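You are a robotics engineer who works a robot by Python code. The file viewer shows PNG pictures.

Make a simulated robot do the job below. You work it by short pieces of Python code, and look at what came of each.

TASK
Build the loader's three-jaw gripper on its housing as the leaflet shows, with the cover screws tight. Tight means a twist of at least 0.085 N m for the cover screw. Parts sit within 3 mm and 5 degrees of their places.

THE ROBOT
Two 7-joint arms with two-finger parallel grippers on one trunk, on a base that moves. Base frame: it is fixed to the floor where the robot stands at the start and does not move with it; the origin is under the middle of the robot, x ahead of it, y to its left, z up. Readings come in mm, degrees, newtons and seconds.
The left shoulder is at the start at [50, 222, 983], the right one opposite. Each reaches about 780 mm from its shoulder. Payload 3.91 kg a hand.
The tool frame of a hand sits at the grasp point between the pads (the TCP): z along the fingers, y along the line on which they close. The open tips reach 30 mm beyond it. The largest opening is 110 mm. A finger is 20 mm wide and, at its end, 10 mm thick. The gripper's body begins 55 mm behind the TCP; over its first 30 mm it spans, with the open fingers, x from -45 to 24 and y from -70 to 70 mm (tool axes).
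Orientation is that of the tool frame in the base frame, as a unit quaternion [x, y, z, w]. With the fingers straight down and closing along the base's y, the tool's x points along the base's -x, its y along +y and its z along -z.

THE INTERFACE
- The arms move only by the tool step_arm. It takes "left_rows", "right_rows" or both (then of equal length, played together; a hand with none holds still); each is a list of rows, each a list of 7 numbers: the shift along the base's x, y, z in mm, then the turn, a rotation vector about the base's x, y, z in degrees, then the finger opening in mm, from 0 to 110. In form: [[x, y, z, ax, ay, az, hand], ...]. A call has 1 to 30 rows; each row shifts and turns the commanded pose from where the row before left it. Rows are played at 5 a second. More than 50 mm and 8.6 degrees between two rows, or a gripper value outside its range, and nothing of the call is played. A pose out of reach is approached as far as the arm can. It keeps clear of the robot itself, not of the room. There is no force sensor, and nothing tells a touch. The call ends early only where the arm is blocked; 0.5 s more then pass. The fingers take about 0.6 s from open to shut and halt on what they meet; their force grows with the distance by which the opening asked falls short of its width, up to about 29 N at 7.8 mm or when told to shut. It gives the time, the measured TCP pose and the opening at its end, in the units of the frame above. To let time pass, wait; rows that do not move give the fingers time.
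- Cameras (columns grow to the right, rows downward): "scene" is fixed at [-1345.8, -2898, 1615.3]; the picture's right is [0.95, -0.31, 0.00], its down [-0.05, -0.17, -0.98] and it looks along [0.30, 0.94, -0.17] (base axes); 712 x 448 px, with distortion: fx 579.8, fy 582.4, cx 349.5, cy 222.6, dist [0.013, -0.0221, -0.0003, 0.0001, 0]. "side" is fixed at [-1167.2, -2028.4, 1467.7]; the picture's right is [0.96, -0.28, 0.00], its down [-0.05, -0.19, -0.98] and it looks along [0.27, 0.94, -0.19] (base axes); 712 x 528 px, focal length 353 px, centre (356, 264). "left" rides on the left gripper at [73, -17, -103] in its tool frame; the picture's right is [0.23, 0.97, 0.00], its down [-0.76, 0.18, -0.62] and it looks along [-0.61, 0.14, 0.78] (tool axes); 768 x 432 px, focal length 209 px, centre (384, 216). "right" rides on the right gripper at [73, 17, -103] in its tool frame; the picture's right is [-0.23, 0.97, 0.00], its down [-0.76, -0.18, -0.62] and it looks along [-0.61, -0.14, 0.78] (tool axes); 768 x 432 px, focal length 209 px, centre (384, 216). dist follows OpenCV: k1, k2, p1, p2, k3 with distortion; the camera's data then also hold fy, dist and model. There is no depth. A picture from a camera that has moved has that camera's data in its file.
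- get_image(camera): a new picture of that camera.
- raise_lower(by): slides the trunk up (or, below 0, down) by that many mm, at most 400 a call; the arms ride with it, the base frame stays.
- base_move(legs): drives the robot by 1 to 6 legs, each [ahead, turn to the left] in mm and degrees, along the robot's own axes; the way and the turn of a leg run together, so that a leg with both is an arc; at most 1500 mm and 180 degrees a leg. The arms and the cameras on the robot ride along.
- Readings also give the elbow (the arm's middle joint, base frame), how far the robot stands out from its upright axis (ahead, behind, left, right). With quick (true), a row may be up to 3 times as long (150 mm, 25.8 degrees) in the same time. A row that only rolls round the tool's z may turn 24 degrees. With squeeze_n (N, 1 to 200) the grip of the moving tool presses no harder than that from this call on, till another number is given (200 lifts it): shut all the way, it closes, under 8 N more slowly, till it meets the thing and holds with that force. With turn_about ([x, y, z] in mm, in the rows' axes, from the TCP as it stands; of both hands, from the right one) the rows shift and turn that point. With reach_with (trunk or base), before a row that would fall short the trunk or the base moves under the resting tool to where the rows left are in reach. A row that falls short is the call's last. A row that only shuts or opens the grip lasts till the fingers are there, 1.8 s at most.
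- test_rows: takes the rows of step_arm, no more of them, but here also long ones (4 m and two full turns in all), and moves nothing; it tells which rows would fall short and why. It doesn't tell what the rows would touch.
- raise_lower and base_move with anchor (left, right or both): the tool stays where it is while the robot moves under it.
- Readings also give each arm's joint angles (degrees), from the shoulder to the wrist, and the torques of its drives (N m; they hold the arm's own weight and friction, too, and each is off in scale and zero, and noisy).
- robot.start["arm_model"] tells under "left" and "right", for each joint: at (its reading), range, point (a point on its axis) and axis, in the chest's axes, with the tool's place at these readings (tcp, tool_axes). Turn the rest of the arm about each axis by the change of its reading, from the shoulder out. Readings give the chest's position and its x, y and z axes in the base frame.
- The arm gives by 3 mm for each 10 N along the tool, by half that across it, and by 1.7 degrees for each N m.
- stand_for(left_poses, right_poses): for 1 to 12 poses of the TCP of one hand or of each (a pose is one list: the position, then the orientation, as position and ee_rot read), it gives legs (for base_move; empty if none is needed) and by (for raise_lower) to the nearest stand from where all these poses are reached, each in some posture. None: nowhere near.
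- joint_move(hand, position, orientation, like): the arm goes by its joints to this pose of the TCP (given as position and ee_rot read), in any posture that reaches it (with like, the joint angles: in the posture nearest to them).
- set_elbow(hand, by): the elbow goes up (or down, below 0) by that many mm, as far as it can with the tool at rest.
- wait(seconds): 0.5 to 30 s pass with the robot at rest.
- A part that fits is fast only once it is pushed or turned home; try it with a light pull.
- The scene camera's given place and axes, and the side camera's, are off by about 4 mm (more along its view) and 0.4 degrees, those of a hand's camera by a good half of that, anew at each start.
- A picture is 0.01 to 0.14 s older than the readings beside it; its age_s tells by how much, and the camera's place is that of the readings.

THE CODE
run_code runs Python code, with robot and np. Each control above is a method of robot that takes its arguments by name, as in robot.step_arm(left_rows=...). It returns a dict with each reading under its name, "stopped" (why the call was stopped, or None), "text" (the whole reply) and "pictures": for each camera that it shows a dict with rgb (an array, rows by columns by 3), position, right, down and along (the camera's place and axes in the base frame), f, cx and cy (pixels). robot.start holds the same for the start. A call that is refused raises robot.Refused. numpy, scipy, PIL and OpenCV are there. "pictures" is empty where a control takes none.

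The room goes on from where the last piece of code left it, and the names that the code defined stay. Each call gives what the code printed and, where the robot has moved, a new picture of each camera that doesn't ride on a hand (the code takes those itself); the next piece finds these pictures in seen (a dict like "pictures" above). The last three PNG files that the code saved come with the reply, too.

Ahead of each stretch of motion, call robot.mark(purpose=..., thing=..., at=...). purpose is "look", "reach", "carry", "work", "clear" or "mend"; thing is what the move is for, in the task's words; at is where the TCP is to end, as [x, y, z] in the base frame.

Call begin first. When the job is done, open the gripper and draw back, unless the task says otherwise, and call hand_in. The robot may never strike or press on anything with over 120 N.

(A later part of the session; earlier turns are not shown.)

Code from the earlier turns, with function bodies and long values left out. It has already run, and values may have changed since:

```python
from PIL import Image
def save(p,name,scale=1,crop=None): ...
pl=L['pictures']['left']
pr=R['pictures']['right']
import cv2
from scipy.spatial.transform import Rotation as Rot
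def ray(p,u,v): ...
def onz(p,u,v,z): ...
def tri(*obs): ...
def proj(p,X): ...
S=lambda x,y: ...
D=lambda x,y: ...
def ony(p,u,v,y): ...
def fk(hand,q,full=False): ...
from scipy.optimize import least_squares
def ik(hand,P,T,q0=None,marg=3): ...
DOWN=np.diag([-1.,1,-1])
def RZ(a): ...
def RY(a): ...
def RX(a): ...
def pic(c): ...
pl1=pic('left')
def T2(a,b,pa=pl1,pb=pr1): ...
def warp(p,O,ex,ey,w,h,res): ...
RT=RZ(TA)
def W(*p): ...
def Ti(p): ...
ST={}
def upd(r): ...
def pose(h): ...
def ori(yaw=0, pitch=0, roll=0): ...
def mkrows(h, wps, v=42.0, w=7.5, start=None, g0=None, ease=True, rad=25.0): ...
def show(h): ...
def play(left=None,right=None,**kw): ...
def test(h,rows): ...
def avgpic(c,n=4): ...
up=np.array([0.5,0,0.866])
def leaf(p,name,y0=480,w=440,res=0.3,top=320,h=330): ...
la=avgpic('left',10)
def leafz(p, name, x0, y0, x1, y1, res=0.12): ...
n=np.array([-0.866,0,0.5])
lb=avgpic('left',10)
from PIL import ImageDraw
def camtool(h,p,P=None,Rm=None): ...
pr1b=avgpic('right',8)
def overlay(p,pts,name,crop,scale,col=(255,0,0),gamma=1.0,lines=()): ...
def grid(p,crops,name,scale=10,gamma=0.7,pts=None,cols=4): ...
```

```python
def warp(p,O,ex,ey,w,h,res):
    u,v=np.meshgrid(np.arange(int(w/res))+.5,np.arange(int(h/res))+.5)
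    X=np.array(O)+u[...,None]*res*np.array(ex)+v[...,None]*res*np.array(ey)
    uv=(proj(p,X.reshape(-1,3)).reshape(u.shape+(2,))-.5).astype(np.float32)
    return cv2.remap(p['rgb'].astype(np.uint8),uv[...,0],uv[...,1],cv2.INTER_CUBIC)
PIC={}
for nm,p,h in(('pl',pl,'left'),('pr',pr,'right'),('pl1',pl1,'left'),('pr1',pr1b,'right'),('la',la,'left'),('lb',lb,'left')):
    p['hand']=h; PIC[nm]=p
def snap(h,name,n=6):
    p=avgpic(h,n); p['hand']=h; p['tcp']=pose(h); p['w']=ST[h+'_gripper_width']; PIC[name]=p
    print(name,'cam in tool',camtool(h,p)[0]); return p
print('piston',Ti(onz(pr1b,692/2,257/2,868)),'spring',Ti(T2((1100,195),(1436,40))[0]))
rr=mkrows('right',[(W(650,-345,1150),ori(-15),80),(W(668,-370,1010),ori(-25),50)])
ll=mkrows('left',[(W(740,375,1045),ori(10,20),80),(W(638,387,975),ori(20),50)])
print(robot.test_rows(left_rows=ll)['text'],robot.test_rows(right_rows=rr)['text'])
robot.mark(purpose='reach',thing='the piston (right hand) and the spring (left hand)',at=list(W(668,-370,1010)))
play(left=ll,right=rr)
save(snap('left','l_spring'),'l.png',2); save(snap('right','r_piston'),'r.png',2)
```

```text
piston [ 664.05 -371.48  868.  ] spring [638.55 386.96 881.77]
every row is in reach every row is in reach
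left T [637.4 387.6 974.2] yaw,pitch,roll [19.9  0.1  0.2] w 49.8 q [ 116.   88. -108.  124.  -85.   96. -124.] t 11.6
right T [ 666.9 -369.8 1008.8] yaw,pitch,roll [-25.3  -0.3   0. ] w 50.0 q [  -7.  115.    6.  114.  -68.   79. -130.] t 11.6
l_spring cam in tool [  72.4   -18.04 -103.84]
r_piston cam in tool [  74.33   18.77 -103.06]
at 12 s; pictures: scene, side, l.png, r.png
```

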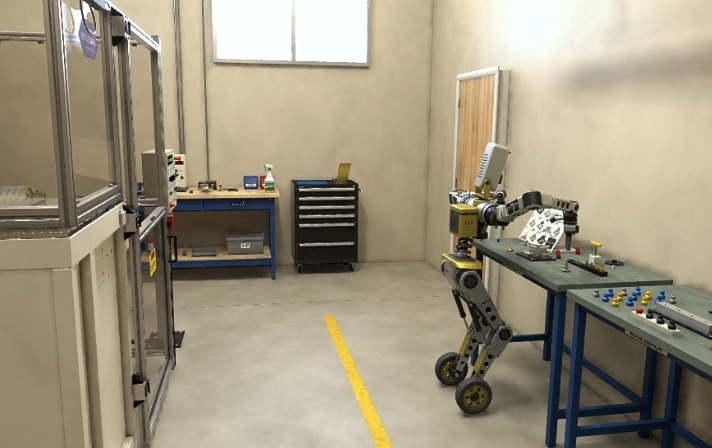

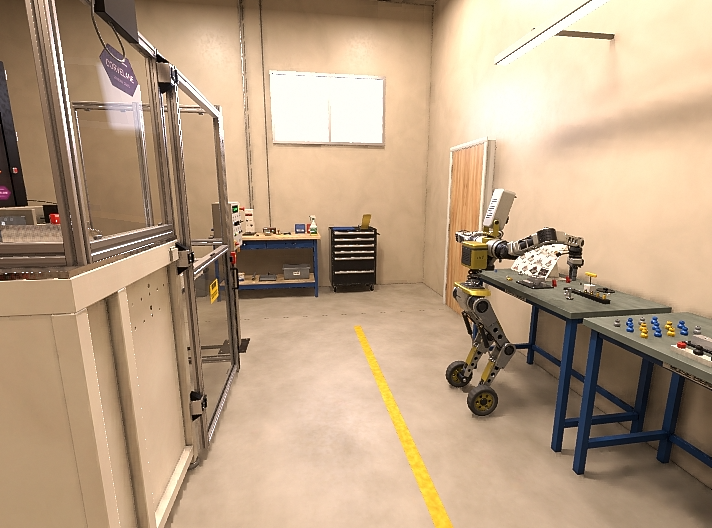

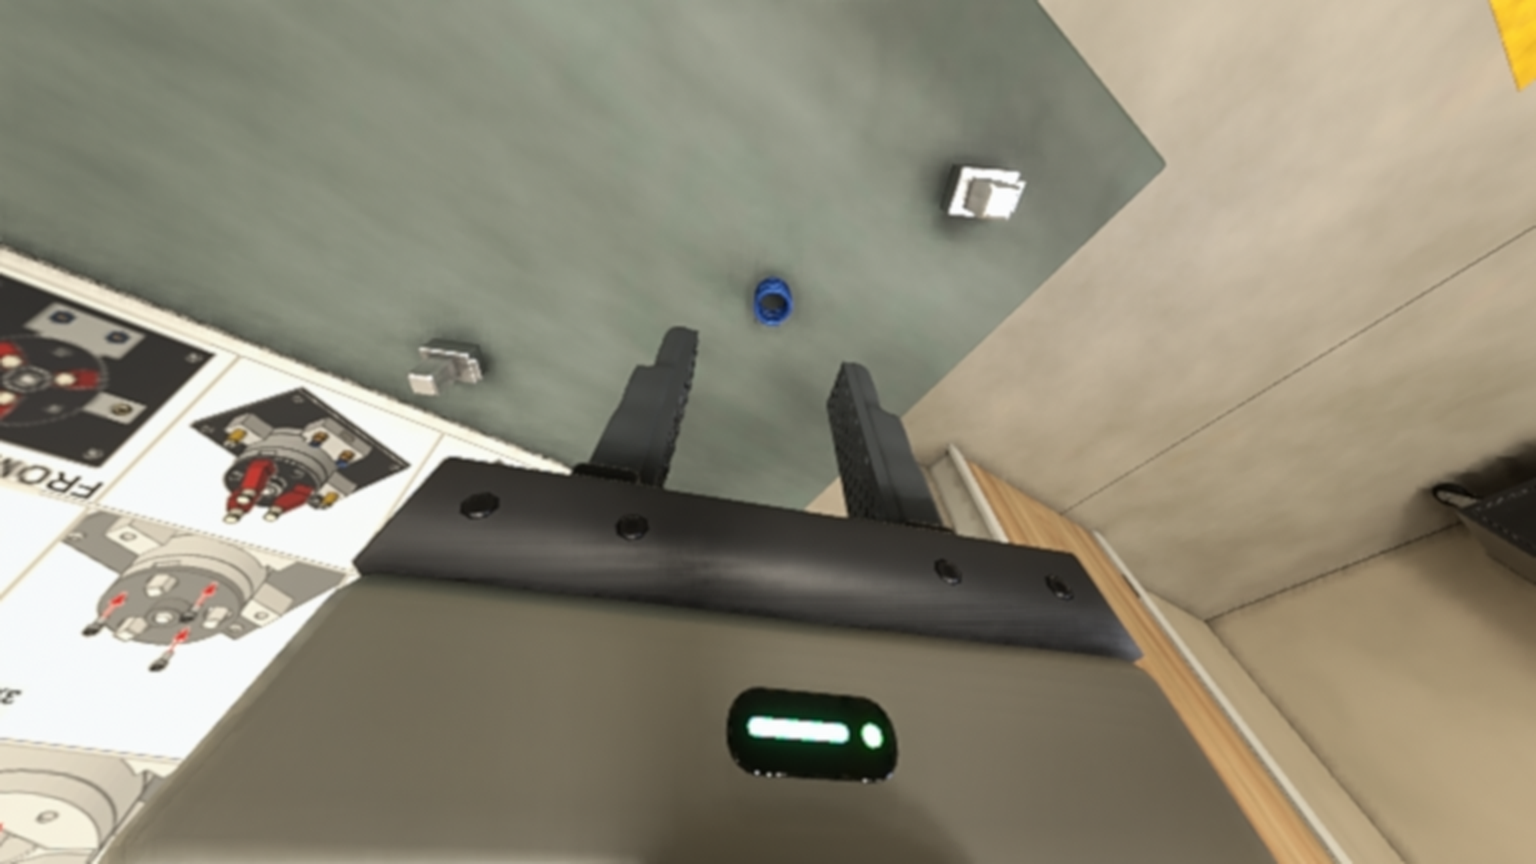

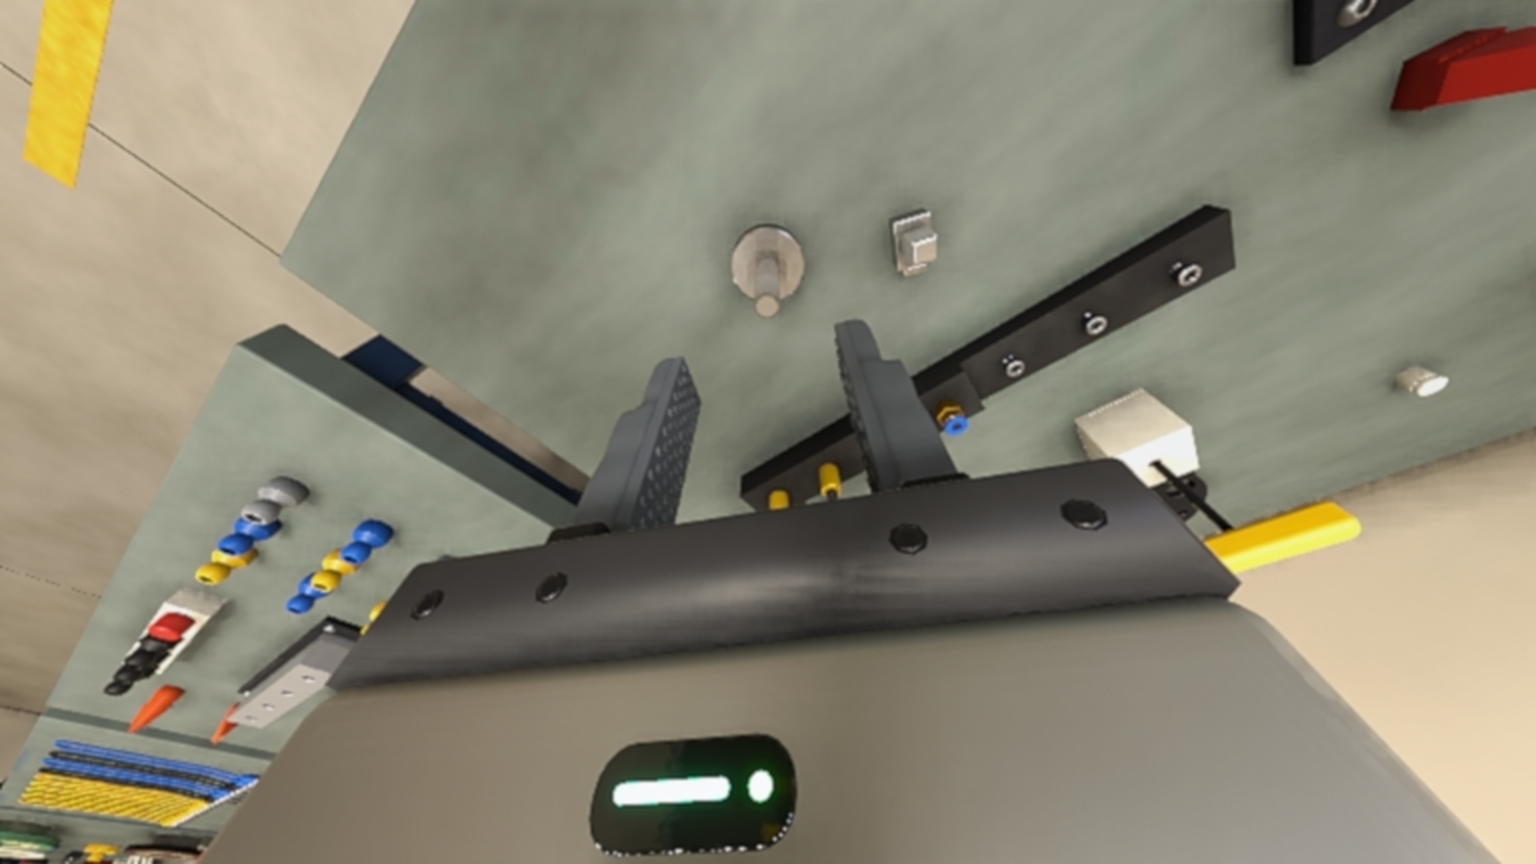

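```python
OBS={}
def ob(n,**k):
    OBS.setdefault(n,{}).update({a:(b[0]/2,b[1]/2) for a,b in k.items()})
ob('tFL',pr=(1492,305),pl1=(1323,42),l_spring=(1166,163),pl=(1071,458))
ob('tFR',pr=(495,388),pr1=(457,143),r_piston=(281,260))
ob('s1',pl1=(493,227),pr1=(844,330),r_piston=(1189,275))
ob('s2',pl1=(446,216),pr1=(812,337),r_piston=(1096,324))
ob('s3',pl1=(397,205),pr1=(780,343),r_piston=(1015,368))
ob('rod',pl=(76,377),pr1=(689,271),r_piston=(767,306))
ob('pFL',pl=(637,424),pl1=(763,41),pr1=(1050,101))
ob('pFR',pl=(458,374),pr=(879,438),pr1=(889,146))
ob('pBL',pl1=(736,208),pr1=(1030,232))
ob('pBR',pl1=(567,165),pr1=(893,263))
ob('hF',pl1=(647,73),pr1=(984,176))
ob('hBR',pl1=(604,147),pr1=(950,240))
ob('fR',pl1=(630,12),pr1=(951,141),pr=(930,449))
ob('fL',pl1=(687,31),pr1=(995,129),pr=(967,447))
ob('sR',pl1=(567,105),pr1=(905,225))
ob('brass',pl=(726,439),pl1=(871,59),pr1=(1150,63))
ob('leafBR',pl1=(736,292),pr1=(1031,294))
ob('leafBL',pl1=(1055,362),pr1=(1399,216),pr=(1270,513))
ob('spring',pl1=(1101,195),l_spring=(773,303))
# leaflet points by matching in the sheet plane
def patch(p,X,ex,ey,half,res):
    g=warp(p,X-half*ex-half*ey,ex,ey,2*half,2*half,res); return cv2.cvtColor(g,cv2.COLOR_RGB2GRAY).astype(np.float32)
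def match(pa,pb,X,ex,ey,half=16,sr=12,res=.5,blur=1.5):
    A=cv2.GaussianBlur(patch(pa,X,ex,ey,half,res),(0,0),blur);B=cv2.GaussianBlur(patch(pb,X,ex,ey,half+sr,res),(0,0),blur)
    m=cv2.matchTemplate(B,A,cv2.TM_CCOEFF_NORMED); j,i=np.unravel_index(m.argmax(),m.shape)
    if not(0<i<m.shape[1]-1 and 0<j<m.shape[0]-1): return None,0
    di=.5*(m[j,i-1]-m[j,i+1])/(m[j,i-1]-2*m[j,i]+m[j,i+1]);dj=.5*(m[j-1,i]-m[j+1,i])/(m[j-1,i]-2*m[j,i]+m[j+1,i])
    return X+((i+di)*res-sr)*ex+((j+dj)*res-sr)*ey,m.max()
ex,ey=W(0,-1,0),-W(up)
for (x,y) in [(220,300),(885,320),(1215,320),(225,620),(555,590),(890,620),(1220,600),(550,890),(880,850),(200,940),(850,640),(960,620),(1220,880),(340,490),(680,490),(1010,490),(340,780),(640,780)]:
    X=W(np.array([818,480-x*.3,866])+up*(320-y*.3)); o={}
    ref='la' if x!=1220 or y!=880 else 'pl1'
    for nm in('la','lb','pl1','pr1','l_spring'):
        p=PIC[nm]; uv=proj(p,X)
        if not(15<uv[0]<753 and 15<uv[1]<417): continue
        Y,s=(X,1) if nm==ref else match(PIC[ref],p,X,ex,ey,blur=3)
        if s>.88: o[nm]=tuple(proj(p,Y))
    if len(o)>1: OBS['leaf%d_%d'%(x,y)]=o; print(x,y,list(o))
grid([PIC['l_spring']]*2+[PIC['r_piston']]*2,[(345,175,22),(420,192,22),(343,190,22),(422,172,22)],'a.png',scale=12,cols=2)
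```

```text
220 300 ['la', 'lb', 'pr1']
885 320 ['la', 'lb', 'pl1', 'pr1']
1215 320 ['la', 'lb', 'pl1']
225 620 ['la', 'lb', 'pl1', 'pr1']
555 590 ['la', 'lb', 'pr1']
890 620 ['la', 'lb', 'pl1', 'pr1', 'l_spring']
1220 600 ['la', 'lb', 'pl1', 'pr1']
550 890 ['la', 'pl1', 'pr1']
880 850 ['la', 'pl1', 'pr1', 'l_spring']
200 940 ['la', 'pl1', 'pr1']
850 640 ['la', 'lb', 'pl1', 'pr1', 'l_spring']
960 620 ['la', 'lb', 'pl1', 'pr1', 'l_spring']
1220 880 ['pl1', 'pr1']
340 490 ['la', 'lb']
680 490 ['la', 'pr1']
1010 490 ['la', 'pr1']
340 780 ['la', 'lb', 'pl1']
640 780 ['la', 'pr1']
0 origin 323 153
1 origin 398 170
2 origin 321 168
3 origin 400 150
at 12 s; pictures: a.png
```

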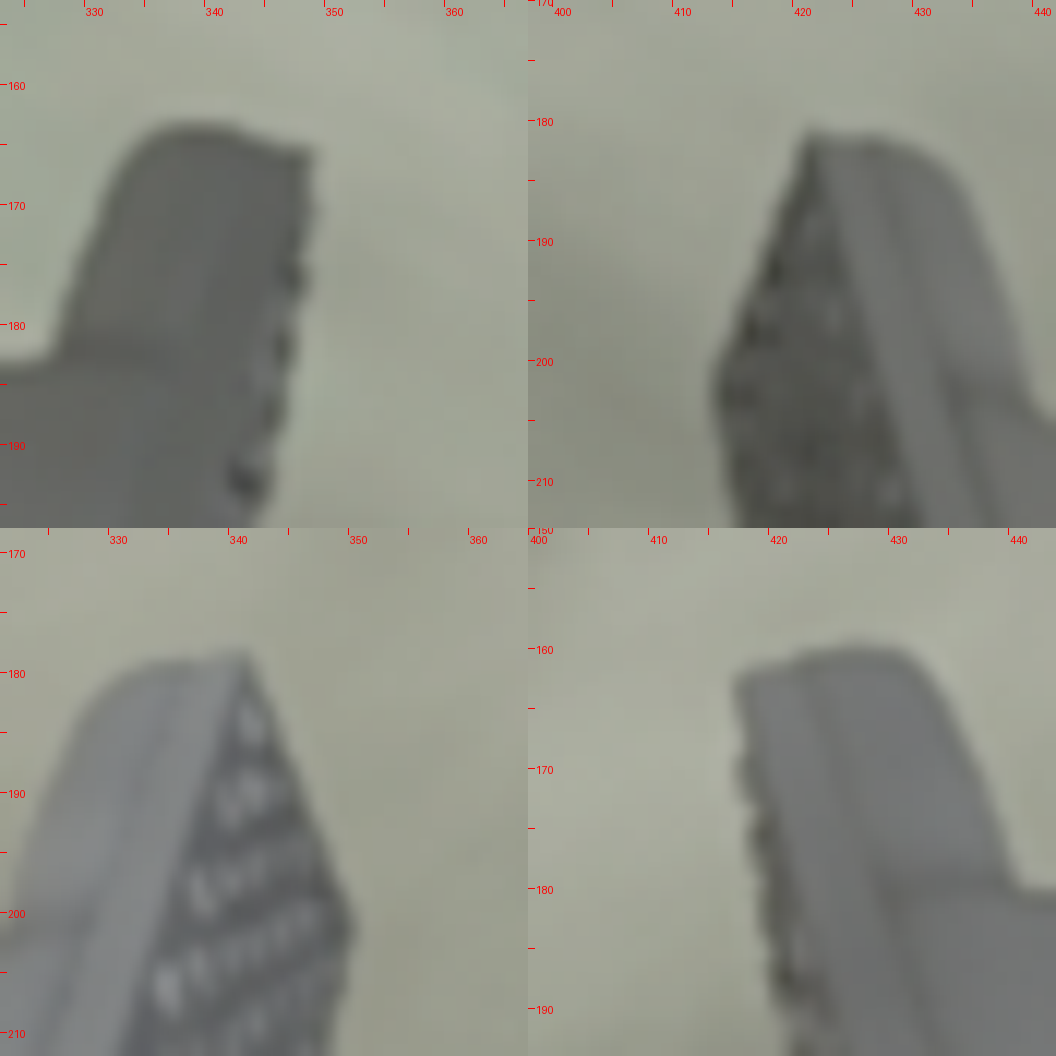

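```python
def orth(C):
    U,_,V=np.linalg.svd(C); return U@V
C0={'left':orth(np.array([[0.2256,0.9742,0],[-0.7618,0.1764,-0.6233],[-0.6072,0.1406,0.782]]).T),
    'right':orth(np.array([[-0.2256,0.9742,0],[-0.7618,-0.1764,-0.6233],[-0.6072,-0.1406,0.782]]).T)}
T0={'left':np.array([73.,-17,-103]),'right':np.array([73.,17,-103])}
FOBS=[('left',109.9,1,-1,303.5,156.3),('left',109.9,-1,-1,304,181.5),('left',109.9,1,1,459.5,189.2),('left',109.9,-1,1,449.5,209),
('right',110.1,1,-1,301,187.2),('right',110.1,-1,-1,312.6,208.4),('right',110.1,1,1,465.3,151.8),('right',110.1,-1,1,465.1,178.8),
('left',49.9,1,-1,349.3,165.0),('left',49.9,1,1,421.2,180.6),('left',49.9,-1,1,412.9,202),
('right',50,1,-1,341.8,178.0),('right',50,-1,-1,350.8,201.3),('right',50,1,1,417.0,162.2)]
BOBS=[('left',1,-1,480,505),('left',0,-1,631,527),('left',0,1,948,571),('left',1,1,1059,586),('right',1,-1,427,604),('right',0,-1,551,587),('right',0,1,908,538),('right',1,1,1085,514)]
def rawC(p): return orth(np.stack([p['right'],p['down'],p['along']],1))
def rv(v): return Rot.from_rotvec(np.radians(v)).as_matrix()
CAL={}
def BA(usef=True,verbose=True,sig=0.5):
    pn=sorted({k for o in OBS.values() for k in o}); xn=list(OBS)
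    X0=[tri(*[(PIC[k],*uv) for k,uv in OBS[n].items()])[0] for n in xn]
    RC={k:rawC(PIC[k]) for k in pn}
    idx={k:[(i,OBS[n][k]) for i,n in enumerate(xn) if k in OBS[n]] for k in pn}
    idx={k:(np.array([a for a,b in v]),np.array([b for a,b in v])) for k,v in idx.items()}
    x0=np.r_[np.zeros(20),[9.3,30,0,20,-45,25,50],np.zeros(6*len(pn)),np.ravel(X0)]
    def un(x):
        return {'left':x[:10],'right':x[10:20]},x[20:27],x[27:27+6*len(pn)].reshape(-1,6),x[27+6*len(pn):].reshape(-1,3)
    def pj(X,o,C,f):
        Y=(X-o)@C; return np.array([384,216])+f*Y[...,:2]/Y[...,2:]
    def res(x,parts=False):
        M,g,N,X=un(x); r1=[];r2=[];r3=[]
        DR={h:rv(M[h][3:6]) for h in M}
        for j,k in enumerate(pn):
            h=PIC[k]['hand'];m=M[h];C=RC[k]
            # picture noise: shift, and turn about the TCP
            Rn=rv(N[j,3:]); o=PIC[k]['position']+C@m[:3]+N[j,:3]
            r1.append(((pj(X[idx[k][0]],o,Rn@C@DR[h],209.4+m[9])-idx[k][1])/sig).ravel())
        for h,w,sx,sy,u,v in FOBS:
            m=M[h]; r2.append((pj(np.array([sx*g[0],sy*(w/2+g[2]),g[1]]),T0[h]+C0[h]@m[:3]+m[6:9],C0[h]@DR[h],209.4+m[9])-[u,v])/.3)
        for h,k,sy,u,v in BOBS:
            m=M[h]; r2.append((pj(np.array([g[3],sy*g[5+k],g[4]]),T0[h]+C0[h]@m[:3]+m[6:9],C0[h]@DR[h],209.4+m[9])-[u/2,v/2])/.6)
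        for h in M: r3.append(M[h]/[2.5,2.5,6,.3,.3,.3,.6,.6,.6,1.5 if usef else .01])
        r3.append([(g[1]-30)/.7,g[2]/.3]); r3.append((N/[.5,.5,.5,.08,.08,.08]).ravel())
        if parts: return r1,r2
        return np.concatenate(r1+r2+r3)
    s=least_squares(res,x0,loss='soft_l1',x_scale='jac',max_nfev=40)
    M,g,N,X=un(s.x); r1,r2=res(s.x,True)
    sd_=np.sqrt(np.diag(np.linalg.inv(s.jac.T@s.jac)))
    for h in M:
        m=M[h]; CAL[h]=dict(dt=m[:3].copy(),dR=rv(m[3:6]),f=209.4+m[9],t=T0[h]+C0[h]@m[:3]+m[6:9],C=C0[h]@rv(m[3:6]))
        print(h,m,'cam in tool',CAL[h]['t'])
    print('sd',sd_[:20]); print('g',g)
    if verbose:
        for j,k in enumerate(pn): print(k,len(r1[j])//2,'rms',round(float(np.sqrt(np.mean(r1[j]**2))*sig),2),N[j])
        print('finger res',np.round(np.concatenate(r2)*.3,1))
    global PTS,PN
    PTS=dict(zip(xn,X)); PN=dict(zip(pn,N))
BA()
for n in PTS:
    if not n.startswith('leaf') or n[4]=='B': print(n,Ti(PTS[n]))
```

```text
left [ 0.75 -1.15 -1.19 -0.01  0.    0.13  0.06 -0.02  0.42 -0.13] cam in tool [  74.83  -16.66 -102.8 ]
right [ 0.87 -1.02  7.18 -0.11  0.1  -0.07  0.25  0.36  0.06 -0.83] cam in tool [ 69.47  17.38 -96.69]
sd [0.57 0.84 1.02 0.13 0.08 0.06 0.52 0.55 0.69 0.72 0.69 0.86 1.21 0.12 0.09 0.07 0.59 0.65 0.56 0.75]
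g [  9.54  29.13   0.54  23.29 -64.01  24.99  45.51]
l_spring 6 rms 0.07 [ 0.51  0.25 -0.28  0.02 -0.01  0.02]
la 17 rms 0.14 [ 0.06  0.16 -0.08 -0.    0.01 -0.02]
lb 11 rms 0.17 [-0.66 -0.57  0.06 -0.04  0.02 -0.04]
pl 5 rms 0.27 [ 0.23  0.22  0.21  0.09 -0.07  0.03]
pl1 28 rms 0.14 [-0.54  0.01  0.07 -0.01  0.07 -0.02]
pr 6 rms 0.36 [ 0.07  0.07  0.15 -0.03 -0.01  0.04]
pr1 32 rms 0.21 [ 0.04 -0.37  0.15 -0.05 -0.04  0.02]
r_piston 5 rms 0.08 [ 0.04  0.03 -0.36  0.02 -0.01 -0.  ]
finger res [ 0.3 -0.1  0.  -0.2  0.4 -0.5 -0.3  0.2 -0.2 -0.4  0.1 -0.   0.2  0.2 -0.  -0.   0.1  0.7 -0.2  0.  -0.2  0.2 -0.1  0.2 -0.  -0.3  0.2  0.  -0.2
  0.1  0.1 -0.1 -0.1 -0.1  0.1  0.1  0.  -0.  -0.   0.   0.1  0.  -0.2  0. ]
tFL [496.   508.3  857.26]
tFR [ 494.49 -585.43  857.88]
s1 [ 803.74 -195.16  883.94]
s2 [ 803.69 -239.47  883.39]
s3 [ 804.08 -284.59  882.95]
rod [ 667.19 -367.77  925.52]
pFL [605.35  41.96 872.27]
pFR [ 605.87 -122.15  871.08]
pBL [733.48  41.9  870.83]
pBR [ 733.23 -122.96  871.02]
hF [647.15 -39.78 924.24]
hBR [702.58 -71.85 925.7 ]
fR [614.11 -62.33 888.84]
fL [614.62 -17.92 889.09]
sR [ 684.18 -112.16  893.16]
brass [595.61 133.32 870.14]
leafBR [819.26  57.71 866.4 ]
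leafBL [818.55 478.63 864.17]
spring [639.11 391.96 876.06]
at 12 s; pictures: none, as the robot has not moved
```

```python
def cal(p):
    name=None
    if isinstance(p,str): name=p; p=PIC[p]
    c=CAL[p['hand']];C=rawC(p);o=p['position']+C@c['dt'];C=C@c['dR']
    if name in PN: o=o+PN[name][:3]; C=rv(PN[name][3:])@C
    q=dict(p);q.update(position=o,right=C[:,0],down=C[:,1],along=C[:,2],f=c['f'])
    q['Rt']=C@c['C'].T; q['Pt']=o-q['Rt']@c['t']; return q
def top(p,c,z,half=40,res=0.1,gamma=0.8,circ=(),lines=(),ticks=10):
    # view from above in the table frame: up is +x, left is +y
    if isinstance(p,str): p=cal(p)
    a=warp(p,W(c[0]+half,c[1]+half,z),W(0,-1,0),W(-1,0,0),2*half,2*half,res)
    a=(255*(a/255.)**gamma).astype(np.uint8); im=Image.fromarray(a); d=ImageDraw.Draw(im)
    f=lambda x,y:((c[1]+half-y)/res,(c[0]+half-x)/res)
    for k in range(int(np.ceil((c[0]-half)/ticks)),int((c[0]+half)/ticks)+1):
        v=f(k*ticks,0)[1]; d.line([0,v,8,v],fill=(255,0,0)); d.text((10,v-5),str(k*ticks),fill=(255,0,0))
    for k in range(int(np.ceil((c[1]-half)/ticks)),int((c[1]+half)/ticks)+1):
        u=f(0,k*ticks)[0]; d.line([u,0,u,8],fill=(255,0,0)); d.text((u-8,10),str(k*ticks),fill=(255,0,0))
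    def g(X):
        o=p['position'];Xb=W(X);Y=Ti(o+(Xb-o)*(z-o[2])/(Xb[2]-o[2])); return f(Y[0],Y[1])
    for cc in circ:
        x,y,zz,r_=cc[:4]; t=np.linspace(0,2*np.pi,41)
        for a_ in t: 
            u,v=g([x+r_*np.cos(a_),y+r_*np.sin(a_),zz]); d.ellipse([u-1,v-1,u+1,v+1],fill=cc[4] if len(cc)>4 else (0,255,0))
    for ln in lines: d.line([g(X) for X in ln],fill=(0,255,0))
    return im
def tile(ims,name,cols=2):
    w=max(i.width for i in ims);h=max(i.height for i in ims); rows=(len(ims)+cols-1)//cols
    out=Image.new('RGB',(w*min(cols,len(ims)),h*rows))
    for k,im in enumerate(ims): out.paste(im,((k%cols)*w,(k//cols)*h))
    out.save(name)
for k in('l_spring','r_piston'):
    q=cal(k); print(k,Ti(q['Pt']),Ti(q['tcp'][0]))
tile([top('r_piston',(667,-368),867,35,circ=[(667.2,-367.8,925.5,5),(667.2,-367.8,867,20)]),top('l_spring',(639,392),876,35),top('r_piston',(705,-297),868,35),top('l_spring',(550,455),868,35)],'a.png')
tile([top('l_spring',(765,259),868,35),top('pl1',(765,259),868,35),top('pl1',(550,455),868,35),top('pl1',(705,-297),868,35)],'b.png')
tile([top('pl1',(684,-40),925,55,.16),top('pr1',(684,-40),925,55,.16),top('pl1',(595,133),870,35),top('pr1',(595,133),870,35)],'c.png')
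```

```text
l_spring [638.62 387.35 975.14] [637.36 387.61 974.2 ]
r_piston [ 666.39 -368.44 1008.65] [ 666.88 -369.82 1008.8 ]
at 12 s; pictures: a.png, b.png, c.png
```

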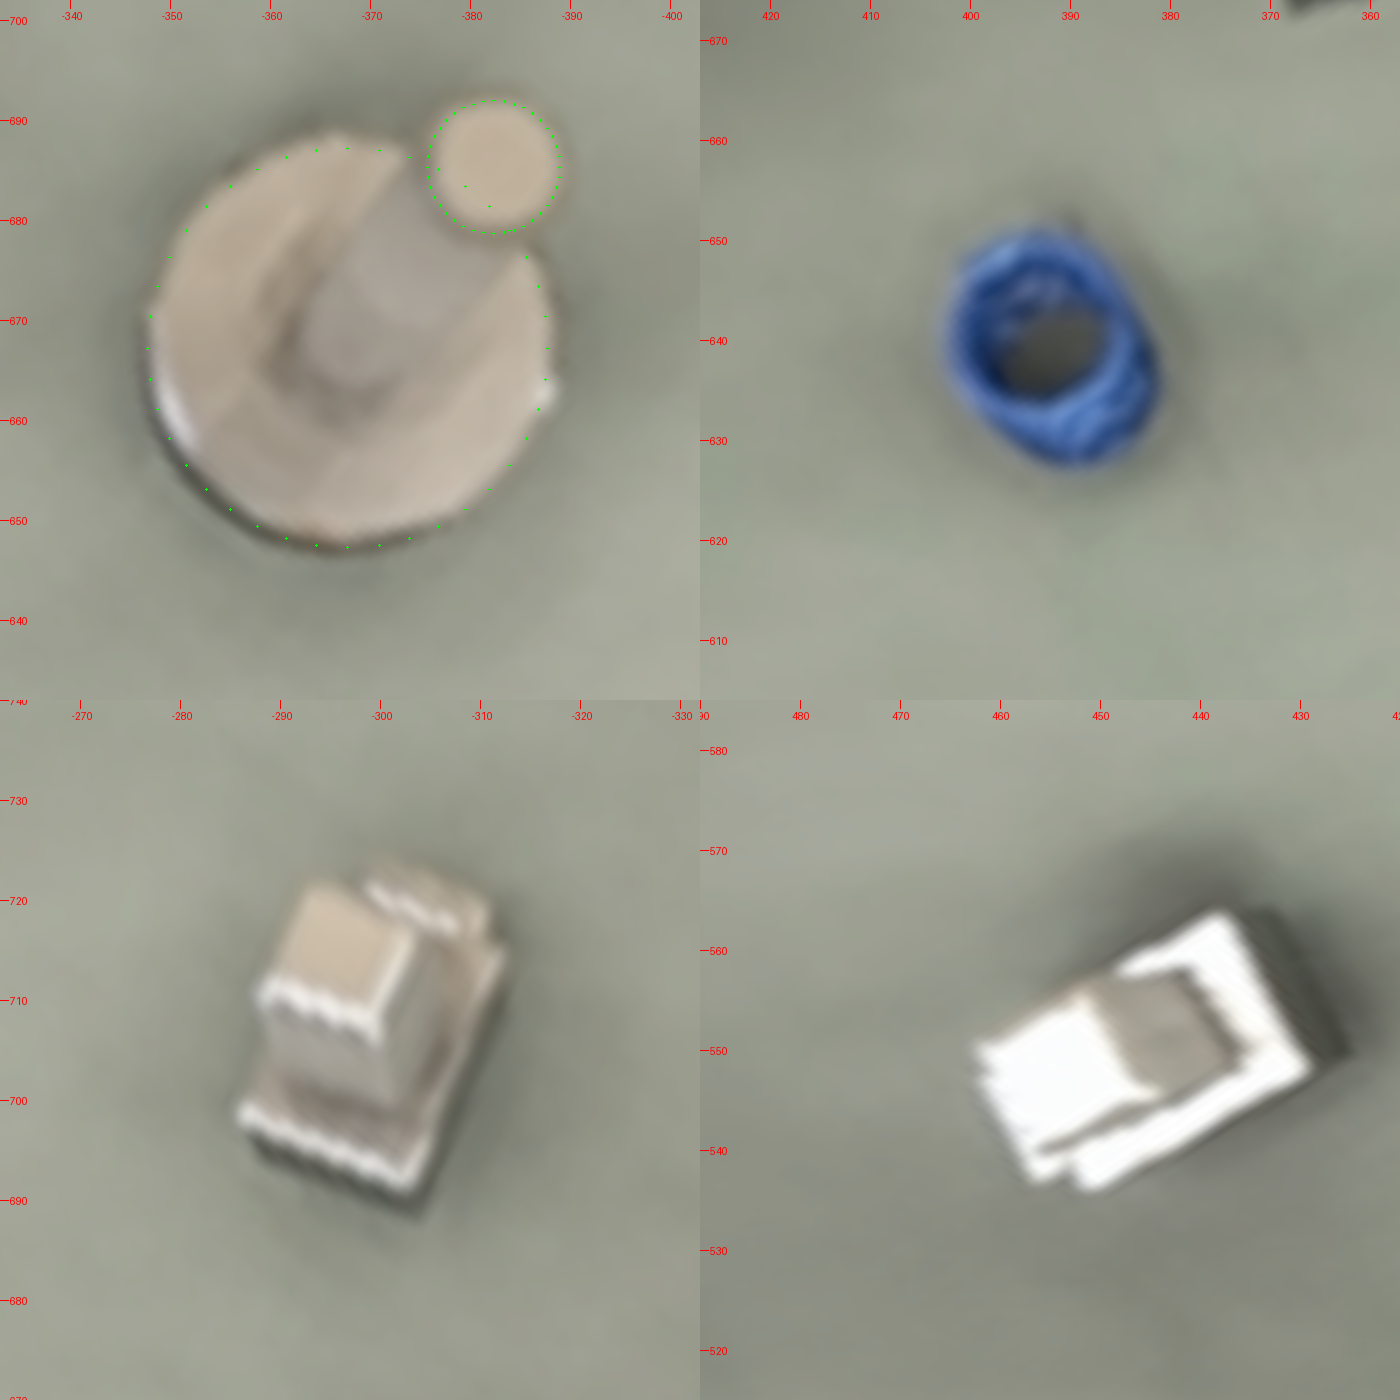

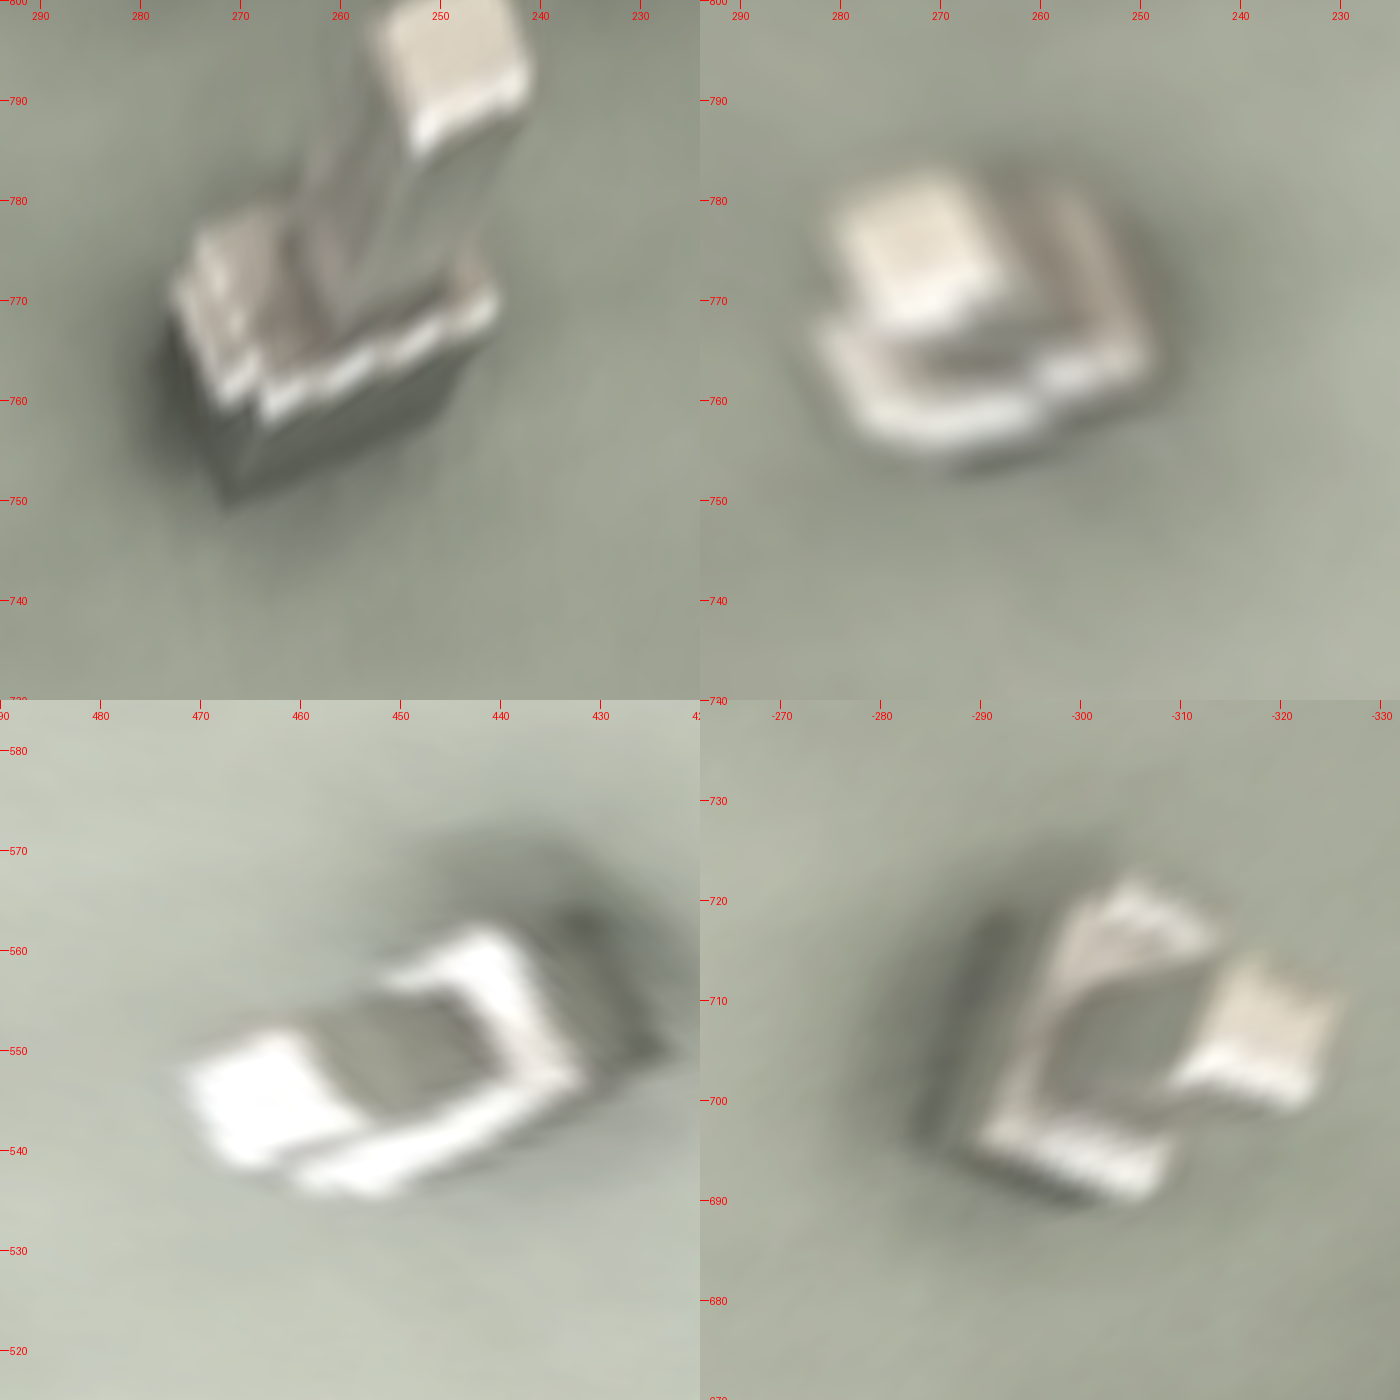

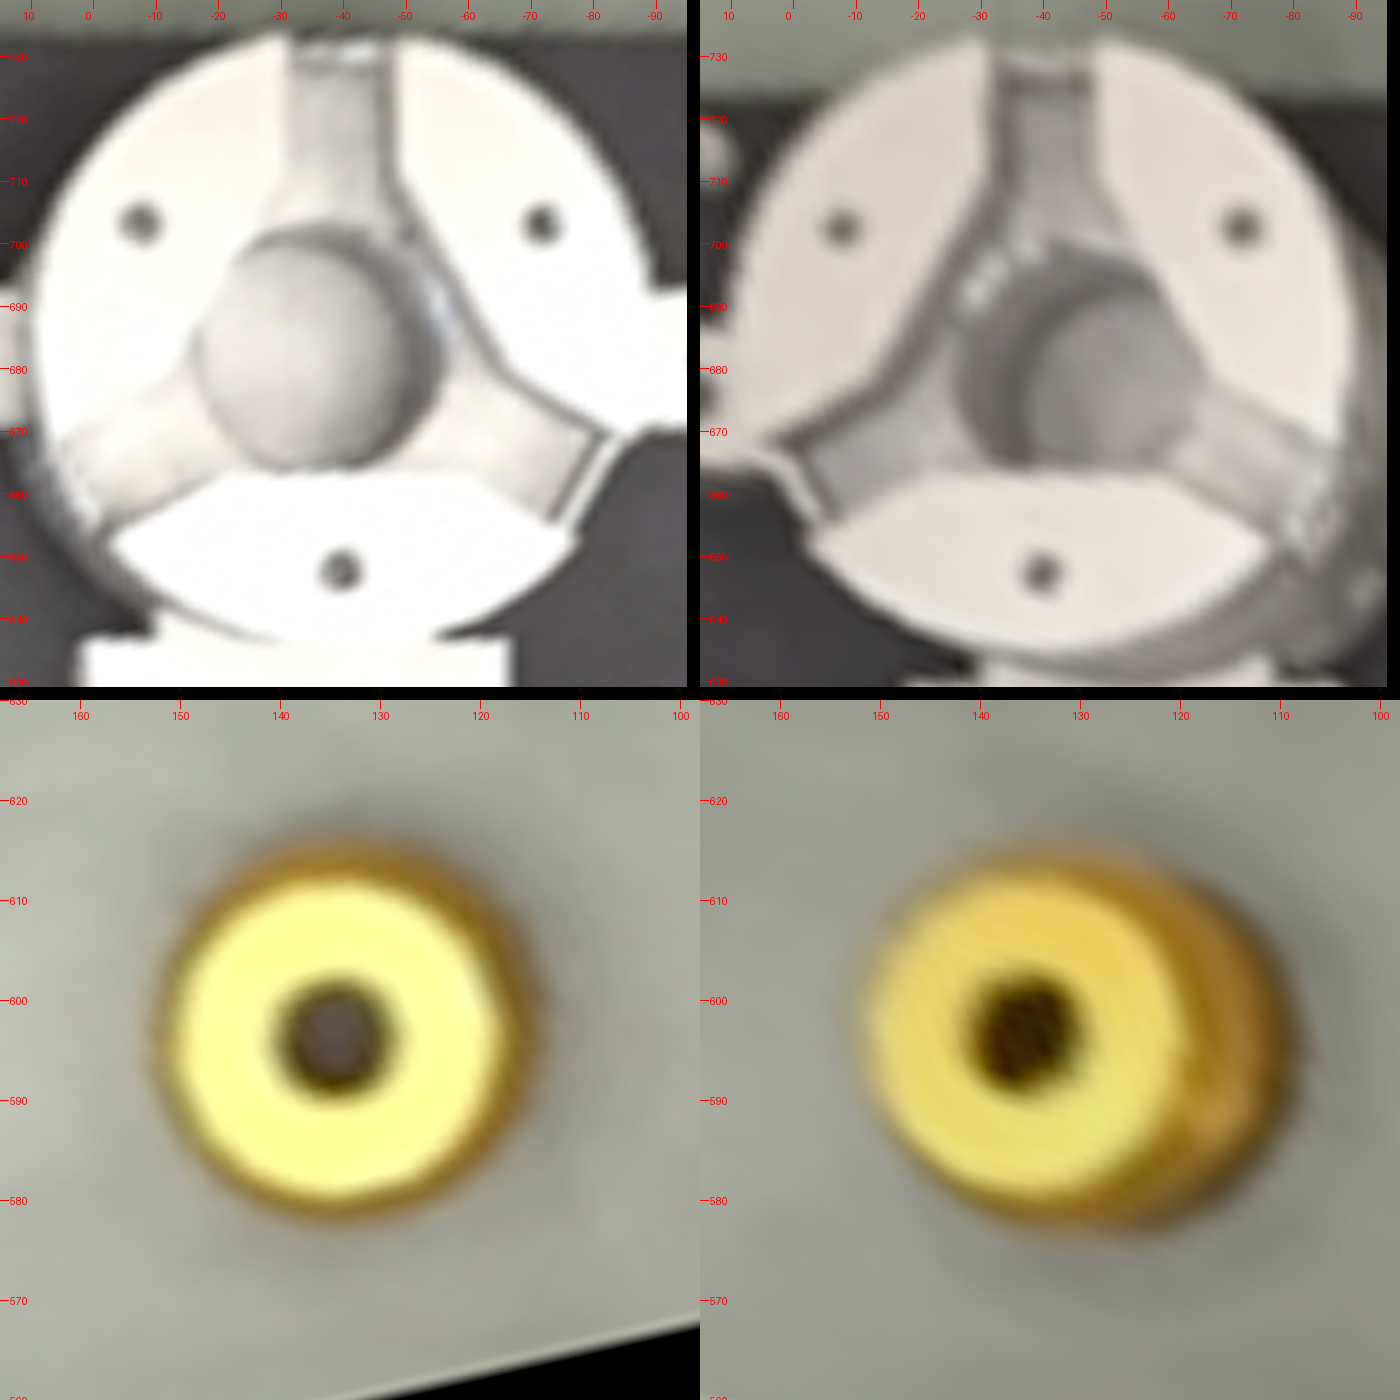

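```python
CMD={}
for h,k in(('left','l_spring'),('right','r_piston')):
    q=cal(k); CMD[h]=[(q['Pt']+pose(h)[0])/2,q['Rt']]
_play=play
def play(left=None,right=None,**kw):
    r=_play(left=left,right=right,**kw)
    for h,rows in(('left',left),('right',right)):
        if rows:
            if r['stopped']: CMD[h]=list(pose(h)); continue
            for w_ in rows:
                CMD[h][0]=CMD[h][0]+np.array(w_[:3]); CMD[h][1]=rv(w_[3:6])@CMD[h][1]
            print('   meas-cmd',Ti(pose(h)[0]-CMD[h][0]).round(1),'rot',Ti(np.degrees(Rot.from_matrix(pose(h)[1]@CMD[h][1].T).as_rotvec())).round(1))
    return r
def frm(k):
    q=cal(k); return (q['Pt'],q['Rt'])
def grip(h,w,n=1): return [[0,0,0,0,0,0,float(w)]]*n
def snap(h,name,n=6):
    p=avgpic(h,n); p['hand']=h; p['tcp']=pose(h); p['w']=ST[h+'_gripper_width']; p['cmd']=(CMD[h][0].copy(),CMD[h][1].copy()); PIC[name]=p
    if 'PN' in globals(): PN.pop(name,None)
    q=cal(name)
    e=Rot.from_matrix(RT.T@q['Rt']@DOWN.T).as_euler('ZYX',degrees=True)
    print(name,'cam-tcp',Ti(q['Pt']),'ypr',np.round([e[0],-e[1],e[2]],2),'minus cmd',Ti(q['Pt']-CMD[h][0]).round(1)); return p
robot.mark(purpose='reach',thing='the piston',at=list(W(667.4,-367.8,939)))
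play(right=mkrows('right',[(W(667.4,-367.8,965),ori(-25),32),(W(667.4,-367.8,939),None,28)],start=frm('r_piston'),v=30))
play(right=grip('right',0))
p=snap('right','r_pg'); save(p,'r.png',4,(284,100,484,280))
```

```text
right T [ 668.5 -368.1  938.8] yaw,pitch,roll [-24.9   0.1   0. ] w 28.0 q [ -17.  112.    5.  116.  -76.   69. -128.] t 13.1
   meas-cmd [ 0.8  0.4 -0.3] rot [-0.  -0.1  0.1]
right T [ 668.5 -368.1  938.9] yaw,pitch,roll [-24.9   0.1   0. ] w 0.0 q [ -17.  112.    5.  116.  -76.   69. -128.] t 13.7
   meas-cmd [ 0.8  0.4 -0.2] rot [-0.  -0.1  0.1]
r_pg cam-tcp [ 668.05 -366.3   938.92] ypr [-24.89   0.06   0.06] minus cmd [ 0.4  2.2 -0.2]
at 14 s; pictures: scene, side, r.png
```

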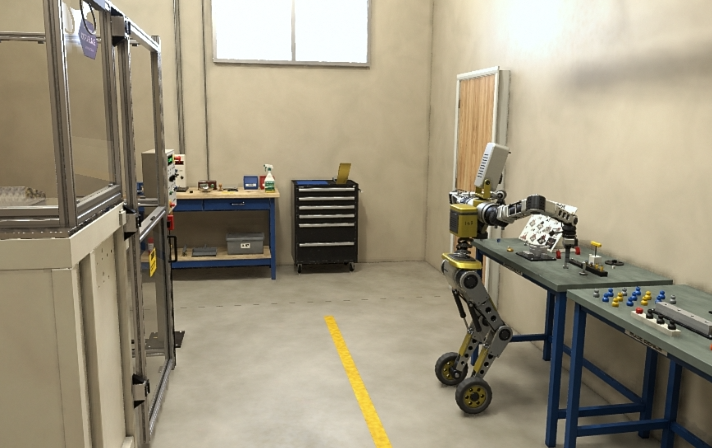

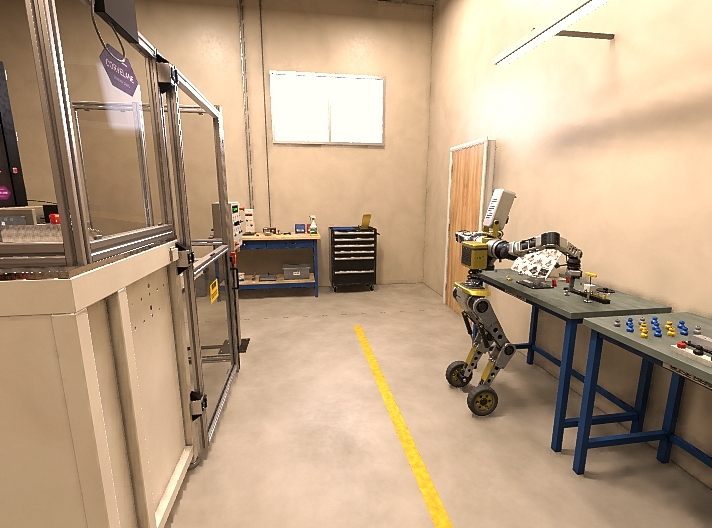

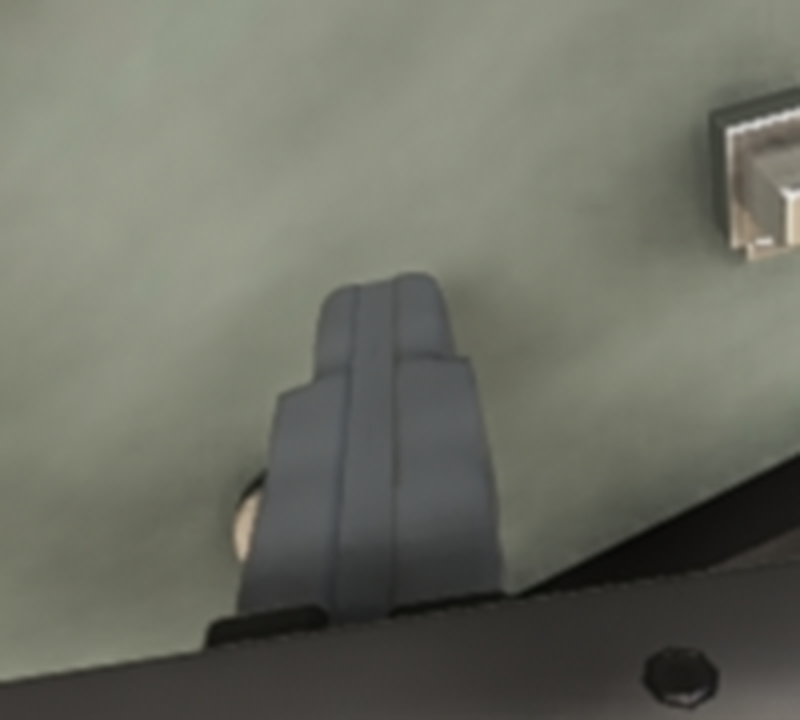

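```python
save(PIC['r_pg'],'r.png',2)
save(seen['scene'],'s.png',9,(510,215,640,295))
save(seen['side'],'sd.png',10,(510,250,630,320))
print(Ti(onz(cal('r_pg'),284+250/4,100+520/4,867)))
```

```text
[ 709.48 -448.34  867.  ]
at 14 s; pictures: r.png, s.png, sd.png
```

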